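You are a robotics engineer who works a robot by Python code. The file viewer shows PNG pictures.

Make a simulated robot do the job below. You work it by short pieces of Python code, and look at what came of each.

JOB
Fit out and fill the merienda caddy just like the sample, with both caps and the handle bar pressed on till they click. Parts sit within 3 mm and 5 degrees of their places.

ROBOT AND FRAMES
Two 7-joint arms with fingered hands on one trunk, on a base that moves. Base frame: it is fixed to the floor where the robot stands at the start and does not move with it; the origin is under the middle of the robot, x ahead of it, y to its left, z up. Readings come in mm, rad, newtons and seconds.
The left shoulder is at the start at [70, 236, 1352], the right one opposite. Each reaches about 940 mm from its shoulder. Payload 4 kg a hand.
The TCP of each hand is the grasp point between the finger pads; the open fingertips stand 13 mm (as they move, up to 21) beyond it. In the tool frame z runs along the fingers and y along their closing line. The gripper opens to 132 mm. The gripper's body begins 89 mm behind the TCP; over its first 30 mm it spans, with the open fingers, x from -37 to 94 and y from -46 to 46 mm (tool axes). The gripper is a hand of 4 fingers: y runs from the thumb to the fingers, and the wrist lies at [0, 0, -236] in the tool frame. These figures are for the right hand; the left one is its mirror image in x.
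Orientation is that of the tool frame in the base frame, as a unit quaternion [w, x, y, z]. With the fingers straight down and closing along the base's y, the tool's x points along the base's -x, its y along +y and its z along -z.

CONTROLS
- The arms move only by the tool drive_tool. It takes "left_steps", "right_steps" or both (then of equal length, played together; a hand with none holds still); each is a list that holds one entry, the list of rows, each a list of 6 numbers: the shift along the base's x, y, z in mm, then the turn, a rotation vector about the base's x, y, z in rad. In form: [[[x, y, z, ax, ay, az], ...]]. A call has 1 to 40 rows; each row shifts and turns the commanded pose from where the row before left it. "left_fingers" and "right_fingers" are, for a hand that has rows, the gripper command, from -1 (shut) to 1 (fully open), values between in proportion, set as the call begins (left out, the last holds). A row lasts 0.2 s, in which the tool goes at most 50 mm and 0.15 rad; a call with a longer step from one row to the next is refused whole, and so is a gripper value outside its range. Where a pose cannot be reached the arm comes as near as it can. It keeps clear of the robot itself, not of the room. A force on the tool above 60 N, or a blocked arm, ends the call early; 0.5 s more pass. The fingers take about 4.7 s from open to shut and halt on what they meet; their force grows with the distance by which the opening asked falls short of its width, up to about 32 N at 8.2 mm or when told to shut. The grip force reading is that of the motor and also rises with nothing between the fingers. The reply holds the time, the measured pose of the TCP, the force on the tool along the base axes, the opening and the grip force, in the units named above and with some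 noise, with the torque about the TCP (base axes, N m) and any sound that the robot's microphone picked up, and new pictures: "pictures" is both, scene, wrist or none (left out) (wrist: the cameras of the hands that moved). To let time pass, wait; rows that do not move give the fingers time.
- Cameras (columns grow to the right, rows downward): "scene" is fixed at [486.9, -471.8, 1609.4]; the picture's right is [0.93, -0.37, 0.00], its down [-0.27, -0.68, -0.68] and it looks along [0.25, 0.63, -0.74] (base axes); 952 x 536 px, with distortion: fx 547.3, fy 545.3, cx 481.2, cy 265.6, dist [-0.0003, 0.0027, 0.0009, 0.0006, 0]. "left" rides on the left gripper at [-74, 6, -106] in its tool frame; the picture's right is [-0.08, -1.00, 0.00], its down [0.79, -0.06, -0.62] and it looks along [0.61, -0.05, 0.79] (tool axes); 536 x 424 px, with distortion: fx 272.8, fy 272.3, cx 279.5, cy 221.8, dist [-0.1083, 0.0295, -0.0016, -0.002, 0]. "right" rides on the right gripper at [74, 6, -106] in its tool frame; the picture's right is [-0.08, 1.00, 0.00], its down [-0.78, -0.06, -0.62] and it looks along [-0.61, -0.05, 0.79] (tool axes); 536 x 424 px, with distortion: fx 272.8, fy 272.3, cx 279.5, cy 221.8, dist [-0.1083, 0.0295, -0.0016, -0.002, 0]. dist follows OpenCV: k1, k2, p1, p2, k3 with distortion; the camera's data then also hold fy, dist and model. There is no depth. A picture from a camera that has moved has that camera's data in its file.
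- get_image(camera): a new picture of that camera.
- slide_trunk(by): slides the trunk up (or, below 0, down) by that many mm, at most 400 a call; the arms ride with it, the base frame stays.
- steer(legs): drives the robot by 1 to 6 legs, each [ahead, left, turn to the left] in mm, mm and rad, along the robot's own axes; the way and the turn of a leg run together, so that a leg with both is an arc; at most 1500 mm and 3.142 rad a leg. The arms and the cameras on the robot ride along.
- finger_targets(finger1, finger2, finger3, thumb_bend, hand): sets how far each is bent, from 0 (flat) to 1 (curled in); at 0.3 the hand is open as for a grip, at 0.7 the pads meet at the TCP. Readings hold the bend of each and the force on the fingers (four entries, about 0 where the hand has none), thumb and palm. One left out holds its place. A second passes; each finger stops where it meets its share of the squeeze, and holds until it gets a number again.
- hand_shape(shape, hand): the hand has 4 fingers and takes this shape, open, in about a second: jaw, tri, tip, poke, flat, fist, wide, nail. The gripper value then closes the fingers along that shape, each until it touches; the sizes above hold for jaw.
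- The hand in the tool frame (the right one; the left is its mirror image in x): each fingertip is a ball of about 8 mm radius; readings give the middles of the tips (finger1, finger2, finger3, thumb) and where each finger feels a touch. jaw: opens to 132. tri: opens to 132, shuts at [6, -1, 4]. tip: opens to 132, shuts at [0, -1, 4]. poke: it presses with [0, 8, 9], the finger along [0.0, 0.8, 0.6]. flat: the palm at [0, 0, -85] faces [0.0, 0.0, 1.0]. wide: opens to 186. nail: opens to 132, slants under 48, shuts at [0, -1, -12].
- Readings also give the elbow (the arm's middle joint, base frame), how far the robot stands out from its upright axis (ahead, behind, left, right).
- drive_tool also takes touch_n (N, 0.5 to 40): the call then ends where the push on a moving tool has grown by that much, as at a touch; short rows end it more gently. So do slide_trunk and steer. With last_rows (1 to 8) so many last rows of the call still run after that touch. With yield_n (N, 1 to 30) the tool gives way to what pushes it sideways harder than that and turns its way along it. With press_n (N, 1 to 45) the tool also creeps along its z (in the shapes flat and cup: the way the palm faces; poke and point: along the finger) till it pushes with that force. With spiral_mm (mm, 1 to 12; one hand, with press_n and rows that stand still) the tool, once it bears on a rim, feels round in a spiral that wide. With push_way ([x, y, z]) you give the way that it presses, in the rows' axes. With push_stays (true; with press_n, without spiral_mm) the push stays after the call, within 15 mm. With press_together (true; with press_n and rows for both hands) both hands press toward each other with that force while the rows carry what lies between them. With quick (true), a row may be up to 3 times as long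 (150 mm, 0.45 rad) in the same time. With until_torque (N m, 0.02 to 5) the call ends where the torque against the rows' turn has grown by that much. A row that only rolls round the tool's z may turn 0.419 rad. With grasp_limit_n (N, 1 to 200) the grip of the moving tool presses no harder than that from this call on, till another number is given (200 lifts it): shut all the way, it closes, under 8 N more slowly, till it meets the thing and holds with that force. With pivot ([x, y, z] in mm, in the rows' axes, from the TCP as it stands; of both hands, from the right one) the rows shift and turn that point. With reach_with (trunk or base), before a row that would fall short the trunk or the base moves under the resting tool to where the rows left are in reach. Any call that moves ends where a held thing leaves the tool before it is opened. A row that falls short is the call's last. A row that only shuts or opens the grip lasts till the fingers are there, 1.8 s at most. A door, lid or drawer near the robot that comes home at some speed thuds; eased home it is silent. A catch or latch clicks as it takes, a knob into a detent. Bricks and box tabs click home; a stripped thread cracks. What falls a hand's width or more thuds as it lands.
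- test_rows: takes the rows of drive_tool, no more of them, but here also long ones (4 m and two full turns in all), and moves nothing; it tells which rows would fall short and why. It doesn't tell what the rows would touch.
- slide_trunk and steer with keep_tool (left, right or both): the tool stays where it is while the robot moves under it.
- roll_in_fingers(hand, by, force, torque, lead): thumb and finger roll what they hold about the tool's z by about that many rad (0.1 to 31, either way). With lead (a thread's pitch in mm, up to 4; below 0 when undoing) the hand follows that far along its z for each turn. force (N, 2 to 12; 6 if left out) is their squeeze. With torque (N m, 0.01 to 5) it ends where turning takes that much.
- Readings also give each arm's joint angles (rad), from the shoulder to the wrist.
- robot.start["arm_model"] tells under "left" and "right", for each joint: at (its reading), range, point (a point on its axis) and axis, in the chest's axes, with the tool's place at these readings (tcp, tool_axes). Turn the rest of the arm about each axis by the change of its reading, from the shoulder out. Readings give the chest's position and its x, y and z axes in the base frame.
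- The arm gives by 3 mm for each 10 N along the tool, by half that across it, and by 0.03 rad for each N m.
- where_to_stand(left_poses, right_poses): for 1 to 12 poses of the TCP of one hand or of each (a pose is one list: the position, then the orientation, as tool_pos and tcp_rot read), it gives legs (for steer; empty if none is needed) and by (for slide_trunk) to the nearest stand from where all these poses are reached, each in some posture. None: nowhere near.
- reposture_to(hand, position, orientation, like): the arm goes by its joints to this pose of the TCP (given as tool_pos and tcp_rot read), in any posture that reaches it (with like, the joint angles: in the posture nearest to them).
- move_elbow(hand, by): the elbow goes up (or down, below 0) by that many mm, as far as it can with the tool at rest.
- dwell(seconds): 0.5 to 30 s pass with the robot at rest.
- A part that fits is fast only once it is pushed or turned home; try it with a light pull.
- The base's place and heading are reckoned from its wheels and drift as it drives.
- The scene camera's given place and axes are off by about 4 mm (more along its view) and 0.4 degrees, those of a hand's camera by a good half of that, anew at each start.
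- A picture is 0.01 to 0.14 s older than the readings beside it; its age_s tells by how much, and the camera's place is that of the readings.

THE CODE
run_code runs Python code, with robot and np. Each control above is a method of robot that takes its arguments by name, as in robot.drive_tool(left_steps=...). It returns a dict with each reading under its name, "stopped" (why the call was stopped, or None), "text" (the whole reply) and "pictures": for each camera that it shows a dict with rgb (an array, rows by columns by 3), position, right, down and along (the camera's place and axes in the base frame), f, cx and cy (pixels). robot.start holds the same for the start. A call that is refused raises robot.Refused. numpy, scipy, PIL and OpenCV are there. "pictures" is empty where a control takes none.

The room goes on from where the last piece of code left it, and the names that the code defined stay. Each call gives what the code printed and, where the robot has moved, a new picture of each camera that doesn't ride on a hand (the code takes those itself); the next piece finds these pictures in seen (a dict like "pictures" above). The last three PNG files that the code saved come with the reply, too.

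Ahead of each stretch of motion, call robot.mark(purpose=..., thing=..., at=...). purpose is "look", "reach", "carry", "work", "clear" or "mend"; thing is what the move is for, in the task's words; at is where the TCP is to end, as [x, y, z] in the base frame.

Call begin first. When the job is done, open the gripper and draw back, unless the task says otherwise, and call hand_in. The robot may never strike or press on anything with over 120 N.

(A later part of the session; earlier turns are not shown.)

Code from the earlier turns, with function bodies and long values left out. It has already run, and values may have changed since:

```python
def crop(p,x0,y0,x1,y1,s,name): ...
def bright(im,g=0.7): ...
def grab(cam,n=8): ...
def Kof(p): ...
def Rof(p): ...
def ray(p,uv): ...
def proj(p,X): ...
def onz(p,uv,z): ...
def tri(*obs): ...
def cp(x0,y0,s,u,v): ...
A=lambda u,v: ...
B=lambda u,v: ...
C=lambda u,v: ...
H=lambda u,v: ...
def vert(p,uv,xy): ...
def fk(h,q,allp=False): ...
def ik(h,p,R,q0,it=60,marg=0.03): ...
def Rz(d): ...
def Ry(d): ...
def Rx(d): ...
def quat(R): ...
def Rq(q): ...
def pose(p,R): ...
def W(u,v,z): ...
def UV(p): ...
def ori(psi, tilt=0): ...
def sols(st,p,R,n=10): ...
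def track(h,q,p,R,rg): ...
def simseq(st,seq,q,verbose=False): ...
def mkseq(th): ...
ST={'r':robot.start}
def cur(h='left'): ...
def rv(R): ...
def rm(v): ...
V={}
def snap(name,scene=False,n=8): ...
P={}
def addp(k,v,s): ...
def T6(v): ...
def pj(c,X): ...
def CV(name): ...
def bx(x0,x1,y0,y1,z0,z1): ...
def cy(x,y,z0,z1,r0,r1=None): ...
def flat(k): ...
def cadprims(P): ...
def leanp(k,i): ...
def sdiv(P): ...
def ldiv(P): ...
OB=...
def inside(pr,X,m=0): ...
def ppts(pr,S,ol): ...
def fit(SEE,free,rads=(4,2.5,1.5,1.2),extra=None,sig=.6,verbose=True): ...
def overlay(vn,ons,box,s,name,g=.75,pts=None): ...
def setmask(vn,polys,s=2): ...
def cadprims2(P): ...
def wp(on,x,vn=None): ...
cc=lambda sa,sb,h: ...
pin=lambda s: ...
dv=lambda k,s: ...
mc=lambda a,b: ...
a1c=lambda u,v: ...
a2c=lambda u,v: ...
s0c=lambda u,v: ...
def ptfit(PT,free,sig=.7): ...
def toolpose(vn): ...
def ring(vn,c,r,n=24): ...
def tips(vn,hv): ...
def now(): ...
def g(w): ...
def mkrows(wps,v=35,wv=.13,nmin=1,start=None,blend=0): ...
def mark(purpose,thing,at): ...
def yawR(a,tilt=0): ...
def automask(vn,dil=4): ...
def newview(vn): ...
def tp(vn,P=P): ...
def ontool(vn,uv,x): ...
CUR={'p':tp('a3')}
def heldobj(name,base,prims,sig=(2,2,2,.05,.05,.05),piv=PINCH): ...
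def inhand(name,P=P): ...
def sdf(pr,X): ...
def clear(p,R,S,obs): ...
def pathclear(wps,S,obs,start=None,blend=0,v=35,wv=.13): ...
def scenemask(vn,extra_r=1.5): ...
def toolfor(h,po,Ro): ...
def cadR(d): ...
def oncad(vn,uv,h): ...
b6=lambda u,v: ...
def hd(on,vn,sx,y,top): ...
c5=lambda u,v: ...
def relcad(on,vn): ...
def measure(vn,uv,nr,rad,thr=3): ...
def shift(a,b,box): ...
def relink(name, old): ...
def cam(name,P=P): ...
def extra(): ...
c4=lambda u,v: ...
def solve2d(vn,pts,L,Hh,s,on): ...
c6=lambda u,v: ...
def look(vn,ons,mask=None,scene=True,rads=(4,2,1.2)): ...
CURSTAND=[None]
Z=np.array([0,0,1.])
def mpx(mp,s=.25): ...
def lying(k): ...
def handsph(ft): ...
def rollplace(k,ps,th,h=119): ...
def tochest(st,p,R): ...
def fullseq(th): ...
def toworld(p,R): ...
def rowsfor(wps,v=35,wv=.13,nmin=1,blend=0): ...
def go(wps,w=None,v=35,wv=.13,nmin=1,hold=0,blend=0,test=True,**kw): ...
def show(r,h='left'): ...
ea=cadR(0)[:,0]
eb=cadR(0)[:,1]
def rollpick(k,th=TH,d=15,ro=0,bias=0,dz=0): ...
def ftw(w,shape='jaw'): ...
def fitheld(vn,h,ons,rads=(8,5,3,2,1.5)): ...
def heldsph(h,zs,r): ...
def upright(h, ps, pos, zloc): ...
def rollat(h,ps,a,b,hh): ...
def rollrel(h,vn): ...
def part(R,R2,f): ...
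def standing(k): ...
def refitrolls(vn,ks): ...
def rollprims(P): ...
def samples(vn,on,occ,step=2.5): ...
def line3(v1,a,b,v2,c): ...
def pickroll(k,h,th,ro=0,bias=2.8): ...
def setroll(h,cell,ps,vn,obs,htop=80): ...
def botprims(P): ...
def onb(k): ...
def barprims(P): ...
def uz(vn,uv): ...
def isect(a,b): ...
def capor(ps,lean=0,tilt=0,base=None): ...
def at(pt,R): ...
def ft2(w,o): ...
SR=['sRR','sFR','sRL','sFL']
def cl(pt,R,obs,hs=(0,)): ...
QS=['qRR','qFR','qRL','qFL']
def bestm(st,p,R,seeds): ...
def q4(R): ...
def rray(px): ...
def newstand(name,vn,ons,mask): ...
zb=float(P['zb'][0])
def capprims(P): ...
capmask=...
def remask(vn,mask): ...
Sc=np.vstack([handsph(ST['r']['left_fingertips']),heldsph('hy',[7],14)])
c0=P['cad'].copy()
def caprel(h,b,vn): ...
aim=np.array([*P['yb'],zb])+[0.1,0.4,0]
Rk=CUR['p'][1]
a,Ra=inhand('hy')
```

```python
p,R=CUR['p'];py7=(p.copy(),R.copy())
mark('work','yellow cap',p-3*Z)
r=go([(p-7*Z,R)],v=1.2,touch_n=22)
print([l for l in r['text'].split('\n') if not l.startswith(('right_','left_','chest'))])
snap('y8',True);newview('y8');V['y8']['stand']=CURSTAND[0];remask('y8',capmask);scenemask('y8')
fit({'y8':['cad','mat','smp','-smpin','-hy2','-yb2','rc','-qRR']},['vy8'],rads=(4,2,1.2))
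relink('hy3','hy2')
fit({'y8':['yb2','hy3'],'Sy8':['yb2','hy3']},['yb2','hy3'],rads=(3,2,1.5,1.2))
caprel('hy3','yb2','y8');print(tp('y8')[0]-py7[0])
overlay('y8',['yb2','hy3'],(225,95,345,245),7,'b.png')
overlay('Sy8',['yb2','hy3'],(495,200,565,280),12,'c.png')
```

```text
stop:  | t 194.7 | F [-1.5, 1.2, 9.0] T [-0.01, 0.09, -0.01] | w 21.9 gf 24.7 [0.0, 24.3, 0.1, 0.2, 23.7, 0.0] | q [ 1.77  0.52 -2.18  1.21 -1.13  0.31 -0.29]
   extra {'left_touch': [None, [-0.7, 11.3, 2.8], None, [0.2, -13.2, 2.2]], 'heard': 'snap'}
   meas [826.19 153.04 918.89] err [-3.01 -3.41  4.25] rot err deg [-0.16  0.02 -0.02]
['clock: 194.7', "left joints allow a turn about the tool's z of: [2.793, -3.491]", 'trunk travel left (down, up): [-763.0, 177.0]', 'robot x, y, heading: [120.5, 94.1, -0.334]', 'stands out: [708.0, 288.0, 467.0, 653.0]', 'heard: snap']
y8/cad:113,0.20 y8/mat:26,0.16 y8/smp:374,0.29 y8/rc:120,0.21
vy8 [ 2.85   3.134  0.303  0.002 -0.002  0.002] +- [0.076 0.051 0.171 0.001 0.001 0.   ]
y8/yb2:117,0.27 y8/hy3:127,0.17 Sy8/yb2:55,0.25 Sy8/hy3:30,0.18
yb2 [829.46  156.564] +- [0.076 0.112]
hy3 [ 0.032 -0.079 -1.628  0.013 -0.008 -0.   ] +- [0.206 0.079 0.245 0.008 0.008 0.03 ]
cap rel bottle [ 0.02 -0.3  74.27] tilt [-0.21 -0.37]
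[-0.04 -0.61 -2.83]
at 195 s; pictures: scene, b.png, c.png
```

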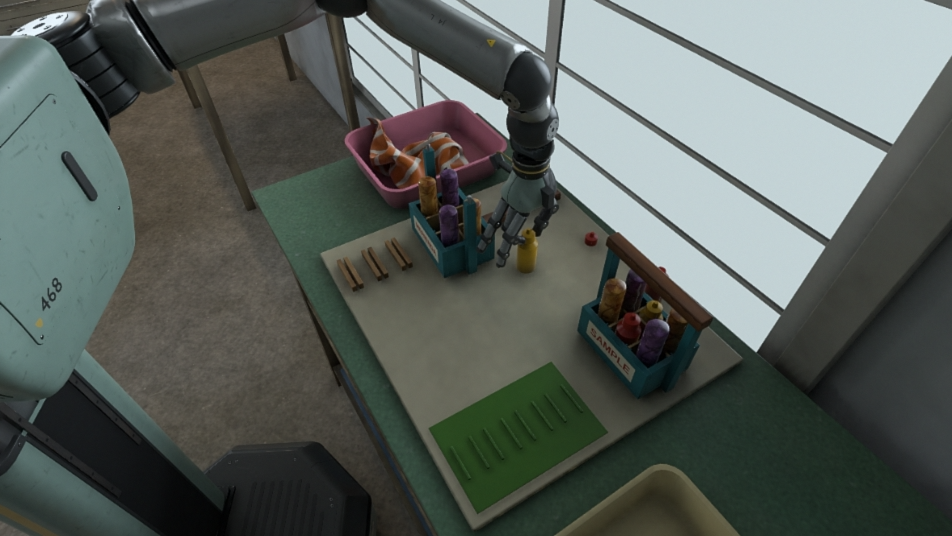

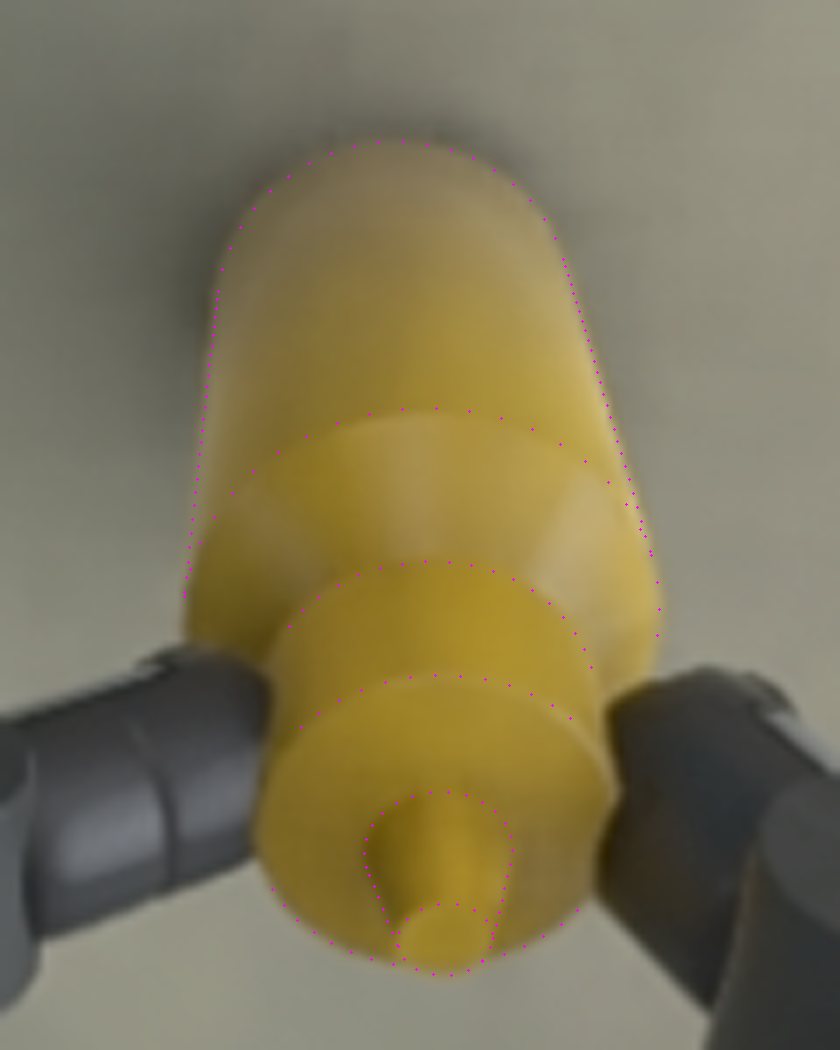

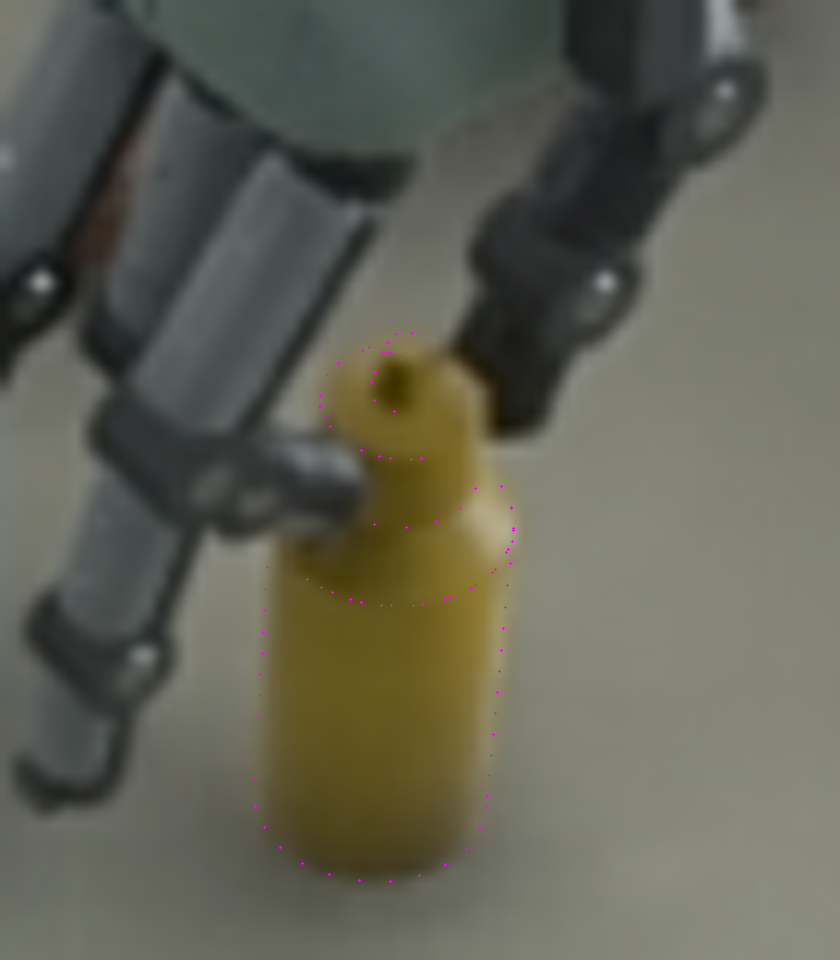

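```python
addp('seat',[74.3],[1.5])
def cbprims(P):
    r,h,h2,r2,rn,hn=P['bot'];s=P['seat'][0];R_,H,H2,R1,R2,HN=P['cap2']
    return [cy(0,0,0,h,r),cy(0,0,h,h2,r,r2),cy(0,0,s,s+H,R_),cy(0,0,s+H,s+H2,R_,R1),cy(0,0,s+H2,s+HN,R1,R2)]
a,Ra=inhand('hy3');heldobj('by',(a-Ra@[0,0,74.3],Ra),cbprims,sig=(1,1,2,.04,.04,.001))
mark('carry','yellow bottle',wp('cad',[23.3,0,99]))
go([(py7[0]+np.array([1,-1,30.]),py7[1])],v=12,hold=2)
look('y9',['cad','mat','smp','-smpin','-by','rc','-qRR','-qFR'],capmask)
fit({'y9':['by'],'Sy9':['by']},['by','seat'],rads=(5,3,2,1.5,1.2))
t,R=OB['by'][0](P,'y9');print(t-[*P['yb2'],zb],np.degrees(R[:2,2]),inhand('by')[0])
overlay('y9',['by'],(225,95,345,245),7,'b.png')
overlay('Sy9',['by'],(495,200,565,280),12,'c.png')
Sc=np.vstack([handsph(ST['r']['left_fingertips'])]);Sb=heldsph('by',[12,30,50],19)
obs=['cad','divs']+QS
for ps in (86,88,90,92,94):
    print(ps,[clear(*upright('by',ps,wp('cad',[23.3,0,10+h]),0),S,obs) for S in (Sc,handsph(ft2(32,(100,-10)))) for h in (0,25)])
```

```text
stop:  | t 196.0 | F [-0.3, -0.4, -1.3] T [0.0, -0.01, -0.02] | w 21.6 gf 23.6 [0.0, 21.7, 0.0, 0.0, 21.7, 0.0] | q [ 1.83  0.52 -2.16  1.22 -1.18  0.34 -0.3 ]
   extra {'left_mean force': [0.75, -0.07, -0.16], 'left_touch': [None, [-0.3, 11.5, 4.4], None, [-0.8, -12.5, 1.8]]}
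   meas [828.62 153.49 952.35] err [-1.57 -1.96  0.71] rot err deg [-0.21  0.09 -0.02]
y9/cad:145,0.31 y9/mat:42,0.27 y9/smp:421,0.28 y9/rc:113,0.18
vy9 [ 1.72   1.512 -0.958  0.002 -0.     0.   ] +- [0.104 0.058 0.194 0.001 0.001 0.   ]
   vision-cmd [ 0.71 -0.01 -0.27] [-0.12  0.06 -0.02]
y9/by:244,0.14 Sy9/by:97,0.24
by [ 0.195  0.005  0.126  0.038  0.009 -0.   ] +- [0.123 0.051 0.3   0.001 0.002 0.001]
seat [73.728] +- [0.267]
[ 5.11 -0.53 32.47] [-2.31 -0.29] [-0.36 -0.99 87.53]
86 [(3.2, 'f2', 'divs', 3), (13.6, 'f1', 'qFL', 0), (1.4, 'f2', 'divs', 3), (19.3, 'f2', 'qFL', 0)]
88 [(3.2, 'f2', 'divs', 3), (12.8, 'f3', 'qFR', 0), (1.4, 'f2', 'divs', 3), (20.6, 'f2', 'qFL', 0)]
90 [(3.2, 'f2', 'divs', 3), (10.5, 'f3', 'qFR', 0), (1.4, 'f2', 'divs', 3), (21.8, 'f2', 'qFR', 0)]
92 [(1.2, 'f3', 'qFR', 0), (8.3, 'f3', 'qFR', 0), (1.4, 'f2', 'divs', 3), (20.5, 'f2', 'qFR', 0)]
94 [(-1.0, 'f3', 'qFR', 0), (6.1, 'f3', 'qFR', 0), (1.4, 'f2', 'divs', 3), (19.2, 'f2', 'qFR', 0)]
at 196 s; pictures: scene, b.png, c.png
```

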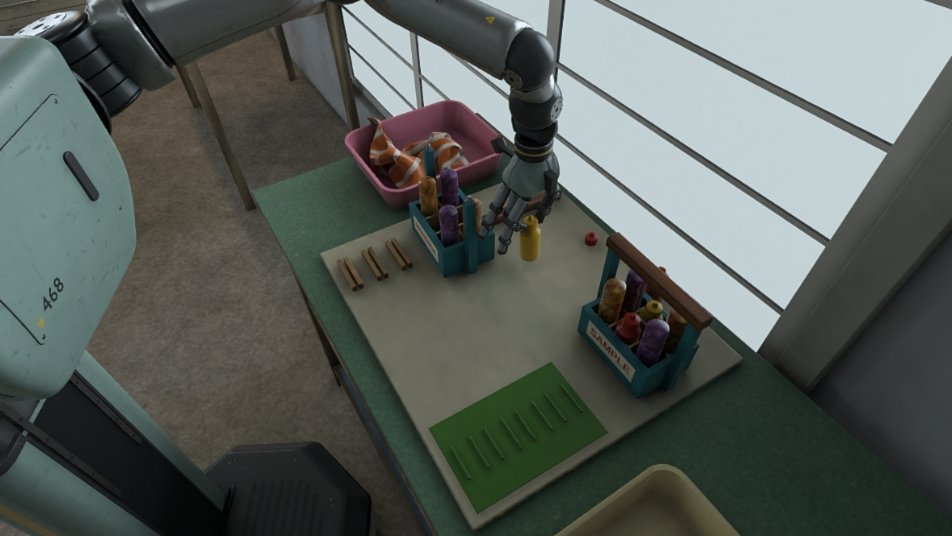

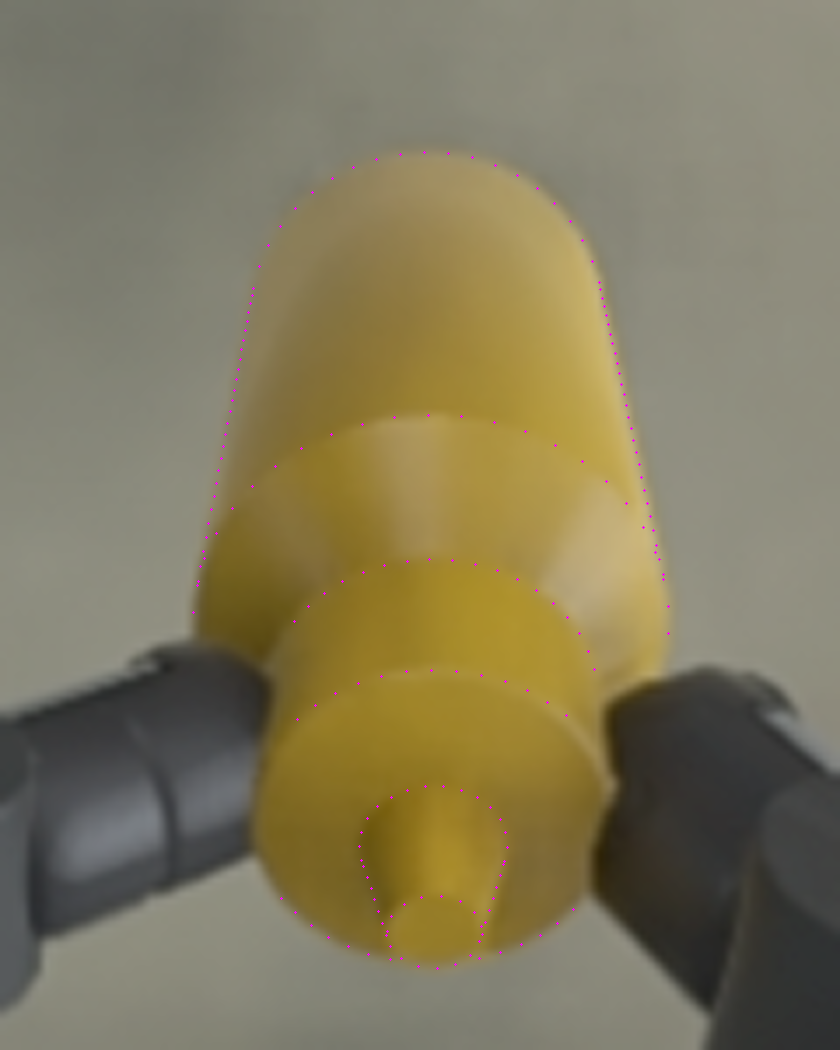

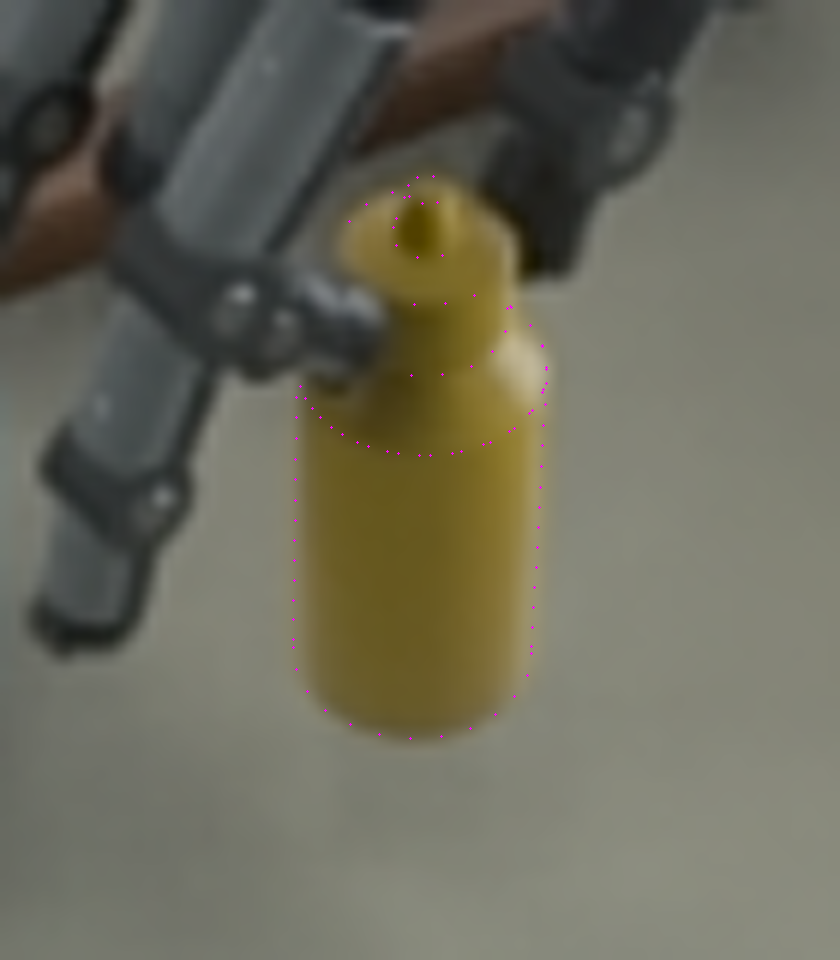

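```python
for ps in (85,86,87,88,89,90):print(ps,clear(*upright('by',ps,wp('cad',[23.3,0,10]),0),Sc,['cad']+QS))
p,R=CUR['p']
tgt=upright('by',88,wp('cad',[23.3,0,93]),0)
wps=[(p+np.array([8,0,70.]),R),(upright('by',92,wp('cad',[92,-75,132]),0)),upright('by',88,wp('cad',[66,-5,135]),0),upright('by',88,wp('cad',[26,0,120]),0),tgt]
c1=pathclear(wps,Sc,obs,blend=1,v=25);c2=pathclear(wps,Sb,obs,blend=1,v=25);print(c1,c2)
assert c1[0]>8 and c2[0]>7
go(wps,blend=1,v=25)
CADV=['cad','mat','divs']+QS
look('y10',['cad','mat','smp','-smpin','-by','-divs']+['-'+q for q in QS],capmask)
relink('by2','by')
fit({'y10':['by2'],'Sy10':['by2','-cad']+['-'+q for q in QS]},['by2'],rads=(3,2,1.5,1.2))
print(relcad('by2','y10'))
overlay('y10',['by2','smp','-smpin']+CADV,(0,0,536,424),2,'a.png')
overlay('Sy10',['by2']+CADV,(400,120,520,280),6,'c.png')
```

```text
85 (2.6, 'f1', 'qFL', 0)
86 (3.6, 'f1', 'qFL', 0)
87 (4.6, 'f1', 'qFL', 0)
88 (5.6, 'f3', 'qFR', 0)
89 (4.5, 'f3', 'qFR', 0)
90 (3.4, 'f3', 'qFR', 0)
(8.6, 'f1', 'cad', 7, 3) (10.8, 'held', 'qRL', 0, 11)
stop:  | t 198.9 | F [0.0, -0.1, -0.9] T [-0.01, 0.03, 0.03] | w 21.6 gf 24.1 [0.0, 21.6, 0.0, 0.0, 21.5, 0.0] | q [ 2.09  0.93 -2.2   1.72 -1.33  0.28 -0.43]
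   extra {'left_touch': [None, [0.0, 12.8, 3.0], None, [0.1, -13.0, 2.2]]}
   meas [ 736.98  268.28 1012.85] err [-5.61 -2.56  0.88] rot err deg [0.25 0.17 0.36]
y10/cad:213,0.27 y10/mat:44,0.36 y10/smp:245,0.17
vy10 [ 3.026  1.295 -1.125  0.003 -0.002  0.002] +- [0.083 0.275 0.188 0.001 0.001 0.   ]
   vision-cmd [-3.06 -1.66 -0.54] [ 0.41 -0.    0.5 ]
y10/by2:237,0.18 Sy10/by2:93,0.44
by2 [-0.28   0.113 -0.5    0.004 -0.001  0.001] +- [0.165 0.053 0.253 0.001 0.002 0.03 ]
(array([20.37, -0.32, 92.97]), array([-10.59,  -0.27,   0.47]))
at 199 s; pictures: scene, a.png, c.png
```

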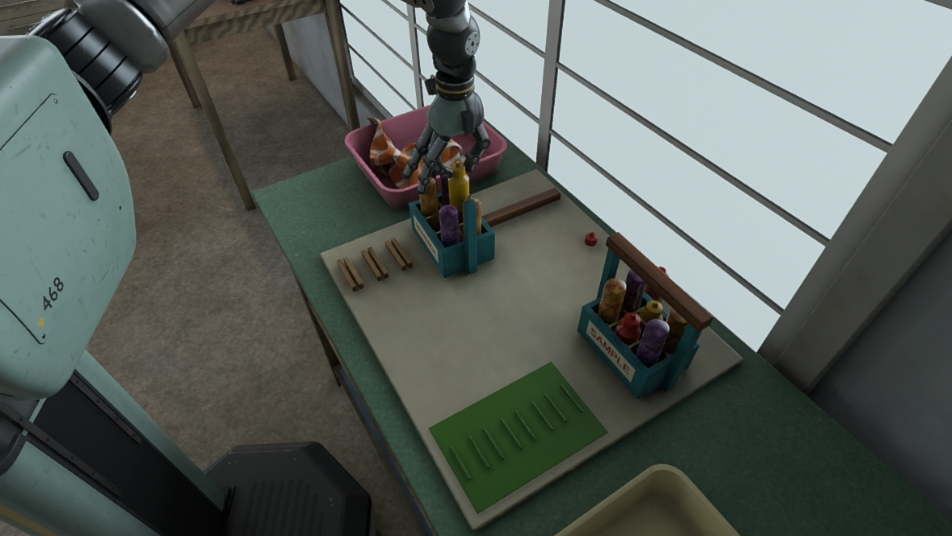

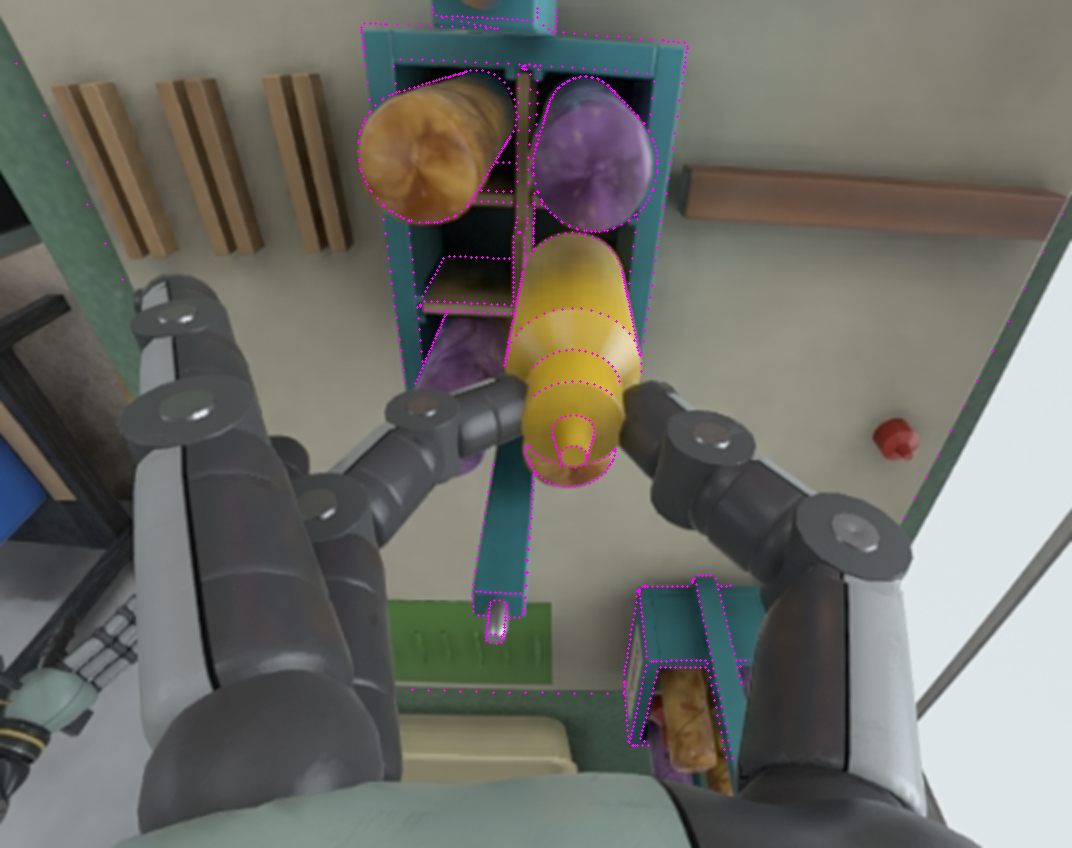

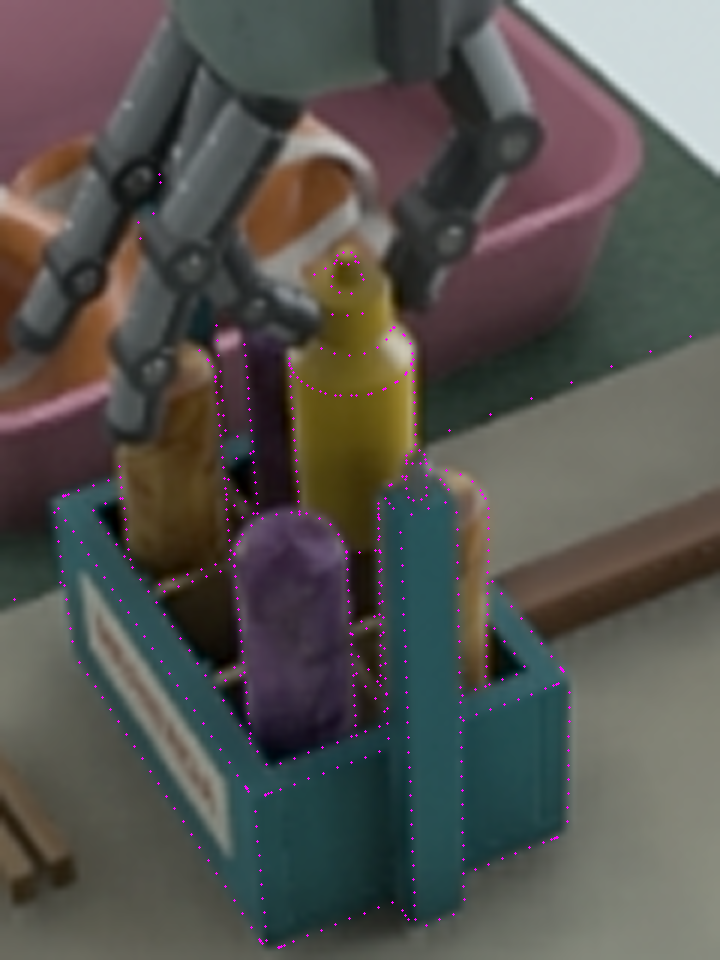

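```python
go([upright('by2',88,wp('cad',[23.3,0,88]),0),upright('by2',88,wp('cad',[23.3,0,75]),0)],v=5,touch_n=2)
CL=['cad','mat','smp','-smpin','divs']+['-'+q for q in QS]
look('y11',CL+['-by2'],capmask)
fit({'y11':['by2']+['-'+q for q in QS],'Sy11':['by2','-cad']+['-'+q for q in QS],'y10':['by2']},['by2'],rads=(2,1.5,1.2))
print(relcad('by2','y11'))
overlay('y11',['by2','smp','-smpin']+CADV,(100,0,436,260),3,'a.png')
```

```text
stop:  | t 200.7 | F [-0.5, -0.1, -1.2] T [0.01, 0.0, -0.01] | w 21.5 gf 23.4 [0.1, 21.6, 0.0, 0.1, 21.4, 0.0] | q [ 2.07  0.93 -2.23  1.71 -1.28  0.28 -0.45]
   extra {'left_touch': [None, [0.5, 12.3, 2.7], None, [-0.1, -12.8, 2.6]]}
   meas [740.81 270.57 995.03] err [-1.93  0.    1.55] rot err deg [-0.11  0.18 -0.22]
y11/cad:324,0.40 y11/mat:38,0.33 y11/smp:235,0.25 y11/divs:134,0.27
vy11 [ 1.096  1.581 -0.064  0.003 -0.003  0.001] +- [0.046 0.073 0.122 0.001 0.001 0.   ]
   vision-cmd [0.53 2.38 1.03] [ 0.03  0.03 -0.15]
y11/by2:231,0.17 Sy11/by2:85,0.16 y10/by2:237,0.17
by2 [-0.139  0.083 -0.301  0.004 -0.003  0.002] +- [0.099 0.037 0.15  0.001 0.002 0.03 ]
(array([24.07,  2.34, 75.83]), array([-11.27,   0.02,   0.12]))
at 201 s; pictures: scene, a.png
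```

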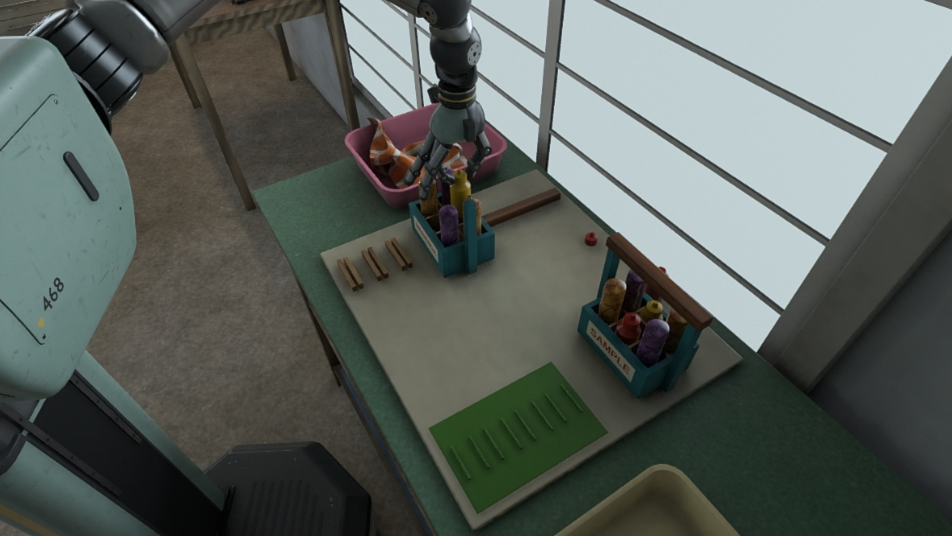

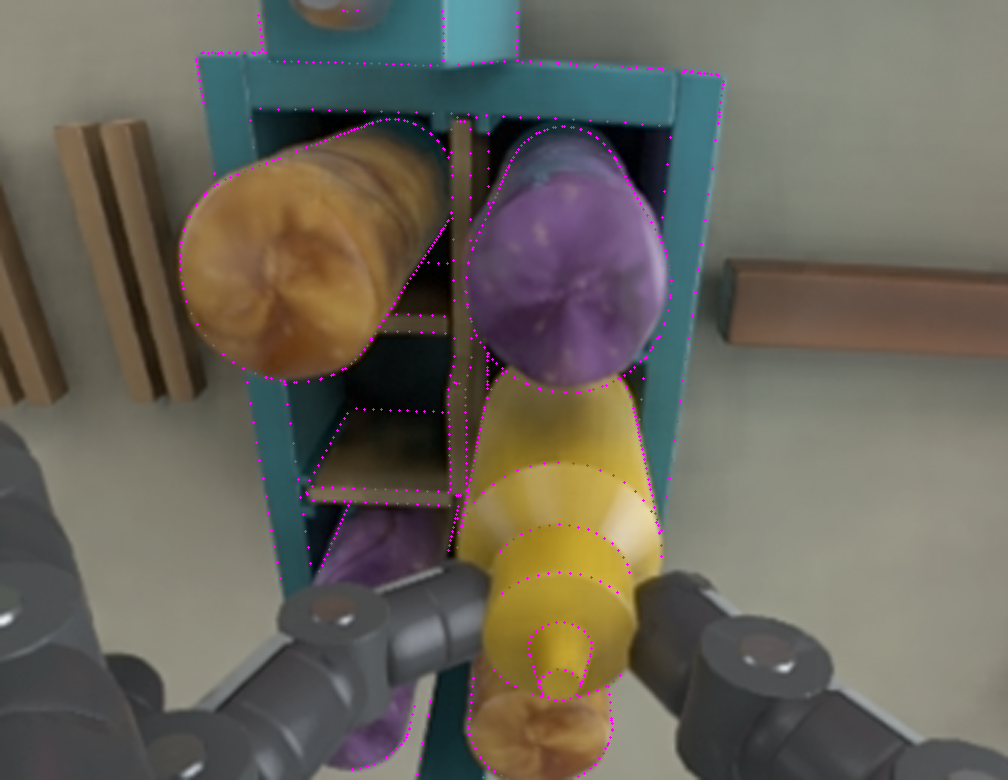

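```python
fit({'y11':CL+['-by2'],'y10':CL+['-by2'],'Sh0':['cad']+['-'+q for q in QS],'h0':['cad']+['-'+q for q in QS]},['vy11','vy10','cad'],rads=(3,2,1.2))
print(relcad('by2','y10'),relcad('by2','y11'));CUR['p']=tp('y11')
go([upright('by2',88,wp('cad',[23.3,0.2,73]),0),upright('by2',88,wp('cad',[23.3,0.2,40]),0)],v=4,touch_n=2)
look('y12',CL+['-by2'],capmask)
relink('by3','by2')
fit({'y12':['by3']+['-'+q for q in QS],'Sy12':['by3','-cad']+['-'+q for q in QS]},['by3'],rads=(2,1.5,1.2))
print(relcad('by2','y12'),relcad('by3','y12'))
overlay('y12',['by2','smp','-smpin']+CADV,(0,0,536,424),2,'a.png')
```

```text
y11/cad:324,0.38 y11/mat:50,0.52 y11/smp:234,0.24 y11/divs:137,0.27 y10/cad:277,0.34 y10/mat:54,0.50 y10/smp:243,0.20 y10/divs:129,0.20 Sh0/cad:432,0.22 h0/cad:288,0.27
vy11 [ 0.868  1.57  -0.055  0.002 -0.003  0.002] +- [0.08  0.118 0.122 0.001 0.001 0.   ]
vy10 [ 3.068  2.772 -0.029  0.003 -0.002 -0.   ] +- [0.092 0.125 0.151 0.001 0.001 0.   ]
cad [719.375 268.403   0.109] +- [0.065 0.089 0.   ]
(array([20.81,  1.14, 93.87]), array([-10.78,  -0.27,   0.57])) (array([24.06,  2.34, 75.84]), array([-11.28,   0.02,   0.11]))
stop:  | t 203.1 | F [0.0, 0.1, -0.6] T [0.01, 0.05, 0.01] | w 21.5 gf 23.9 [0.1, 21.6, 0.0, 0.0, 21.6, 0.1] | q [ 1.99  0.92 -2.24  1.69 -1.22  0.23 -0.44]
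   extra {'left_touch': [None, [0.0, 12.3, 3.1], None, [0.2, -13.0, 1.5]]}
   meas [741.56 268.67 958.2 ] err [-0.9  -2.21 -0.48] rot err deg [ 0.02  0.12 -0.29]
y12/cad:249,0.26 y12/mat:30,0.15 y12/smp:194,0.18 y12/divs:127,0.30
vy12 [ 0.552  1.906 -1.127  0.004 -0.001  0.002] +- [0.053 0.039 0.113 0.001 0.001 0.   ]
   vision-cmd [ 0.85 -0.61 -0.99] [ 0.23  0.05 -0.15]
y12/by3:197,0.14 Sy12/by3:47,0.17
by3 [-0.124 -0.016 -0.124 -0.001  0.004 -0.   ] +- [0.114 0.047 0.174 0.002 0.004 0.03 ]
(array([24.05, -0.14, 39.01]), array([-11.27,   0.02,   0.23])) (array([24.  , -0.32, 39.13]), array([-11.24,   0.07,   0.03]))
at 203 s; pictures: scene, a.png
```

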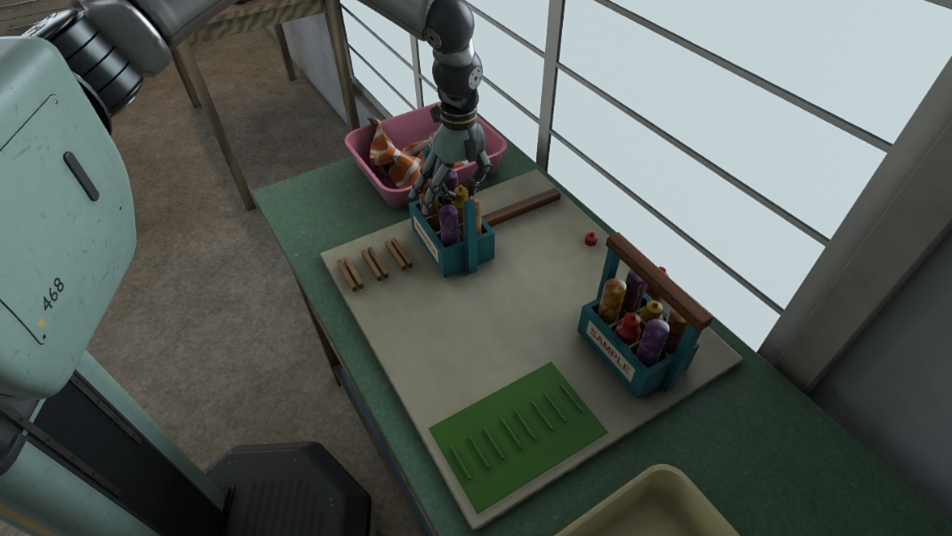

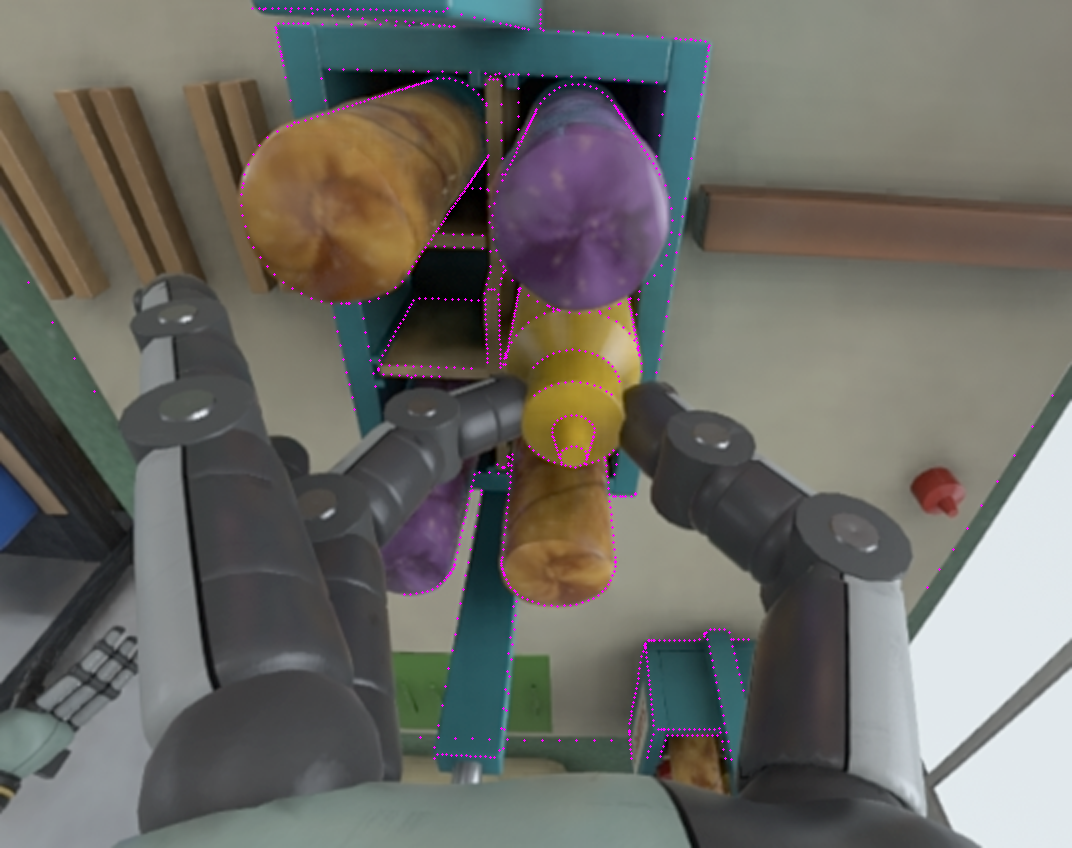

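```python
p,R=CUR['p']
go([(p-.7*ea+.2*eb-31.5*Z,R)],v=3.2,touch_n=2.5)
look('y13',CL+['-by3'],capmask)
relink('by4','by3')
fit({'y13':['by4']+['-'+q for q in QS],'Sy13':['by4','-cad']+['-'+q for q in QS]},['by4'],rads=(2,1.5,1.2))
print(relcad('by3','y13'),relcad('by4','y13'))
overlay('y13',['by3','smp','-smpin']+CADV,(0,0,536,424),2,'a.png')
print(clear(*CUR['p'],Sc,obs),clear(*CUR['p'],handsph(ft2(30,(100,-10))),obs))
```

```text
stop: stopped in row 10 (left hand): the force on the tool changed by as much as was asked; the commanded pose now lies on the row's line, as far along as the tool got | t 205.8 | F [0.7, -0.5, 0.6] T [0.0, 0.01, 0.02] | w 21.7 gf 24.0 [0.0, 21.7, 0.0, 0.0, 21.7, 0.1] | q [ 1.9   0.92 -2.19  1.67 -1.2   0.18 -0.46]
   extra {'left_touch': [None, [-0.1, 11.4, 2.7], None, [-0.1, -13.0, 2.7]]}
   meas [740.36 267.95 932.26] err [-2.23 -2.45  6.07] rot err deg [-0.15  0.1  -0.04]
y13/cad:195,0.22 y13/mat:24,0.43 y13/smp:127,0.20 y13/divs:95,0.48
vy13 [ 2.408  1.827 -0.52   0.003 -0.001  0.001] +- [0.05  0.035 0.093 0.001 0.001 0.   ]
   vision-cmd [ 2.8   1.89 -0.65] [ 0.17 -0.04  0.06]
y13/by4:126,0.10 Sy13/by4:34,0.16
by4 [ 0.234  0.054 -0.082  0.007  0.011 -0.   ] +- [0.183 0.071 0.214 0.006 0.007 0.03 ]
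(array([23.73, -0.7 , 13.06]), array([-11.22,   0.12,   0.05])) (array([24.19, -1.85, 13.14]), array([-11.19,  -0.25,  -0.58]))
(5.3, 'f3', 'qFR', 0) (4.1, 'f2', 'divs', 3)
at 206 s; pictures: scene, a.png
```

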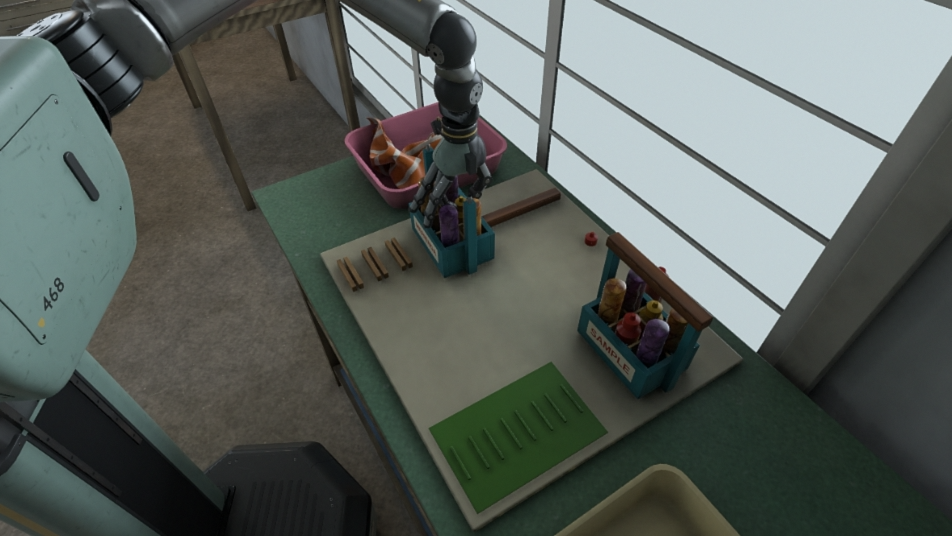

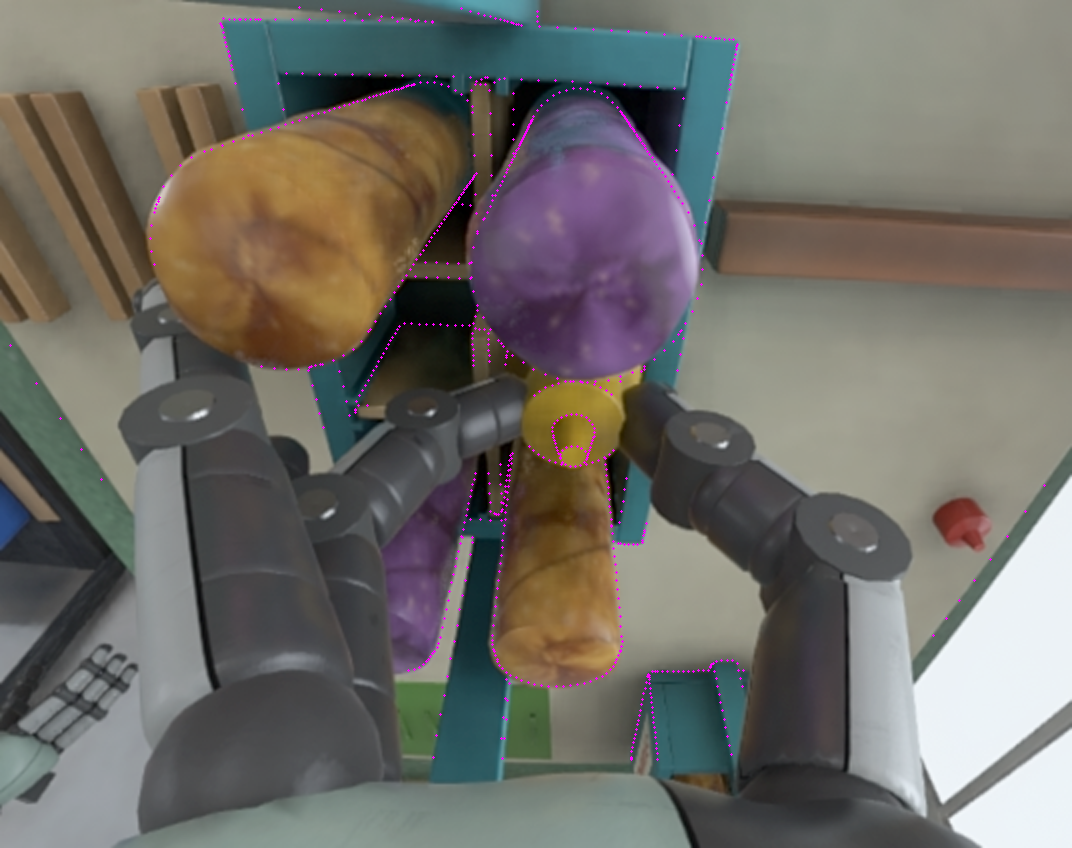

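```python
def cellobj(name,frame,xyz,prims):
    addp(name,xyz,[3,3,3])
    def pf(P,vn): t,R=OB[frame][0](P,vn);return t+R@P[name],R
    OB[name]=(pf,prims)
cellobj('sY','smp',[23,0,12],cbprims);cellobj('sR','smp',[-23,0,12],cbprims)
OB['sbar']=(OB['smp'][0],lambda P:[bx(-11,11,-98,98,174,191)])
oc=['-smp','-sbar']+['-'+s for s in SR]
fit({'Sh0':['sY','sR']+oc,'h1v':['sY','sR']+oc},['sY','sR'],rads=(3,2,1.5,1.2))
overlay('h1v',['sY','sR']+oc,(370,110,470,210),8,'a.png');overlay('Sh0',['sY','sR']+oc,(600,285,680,355),11,'b.png')
```

```text
Sh0/sY:130,0.23 Sh0/sR:129,0.18 h1v/sY:123,0.25 h1v/sR:134,0.17
sY [22.889  0.127 13.335] +- [0.179 0.129 0.239]
sR [-23.292   0.178  13.409] +- [0.154 0.125 0.229]
at 206 s; pictures: a.png, b.png
```

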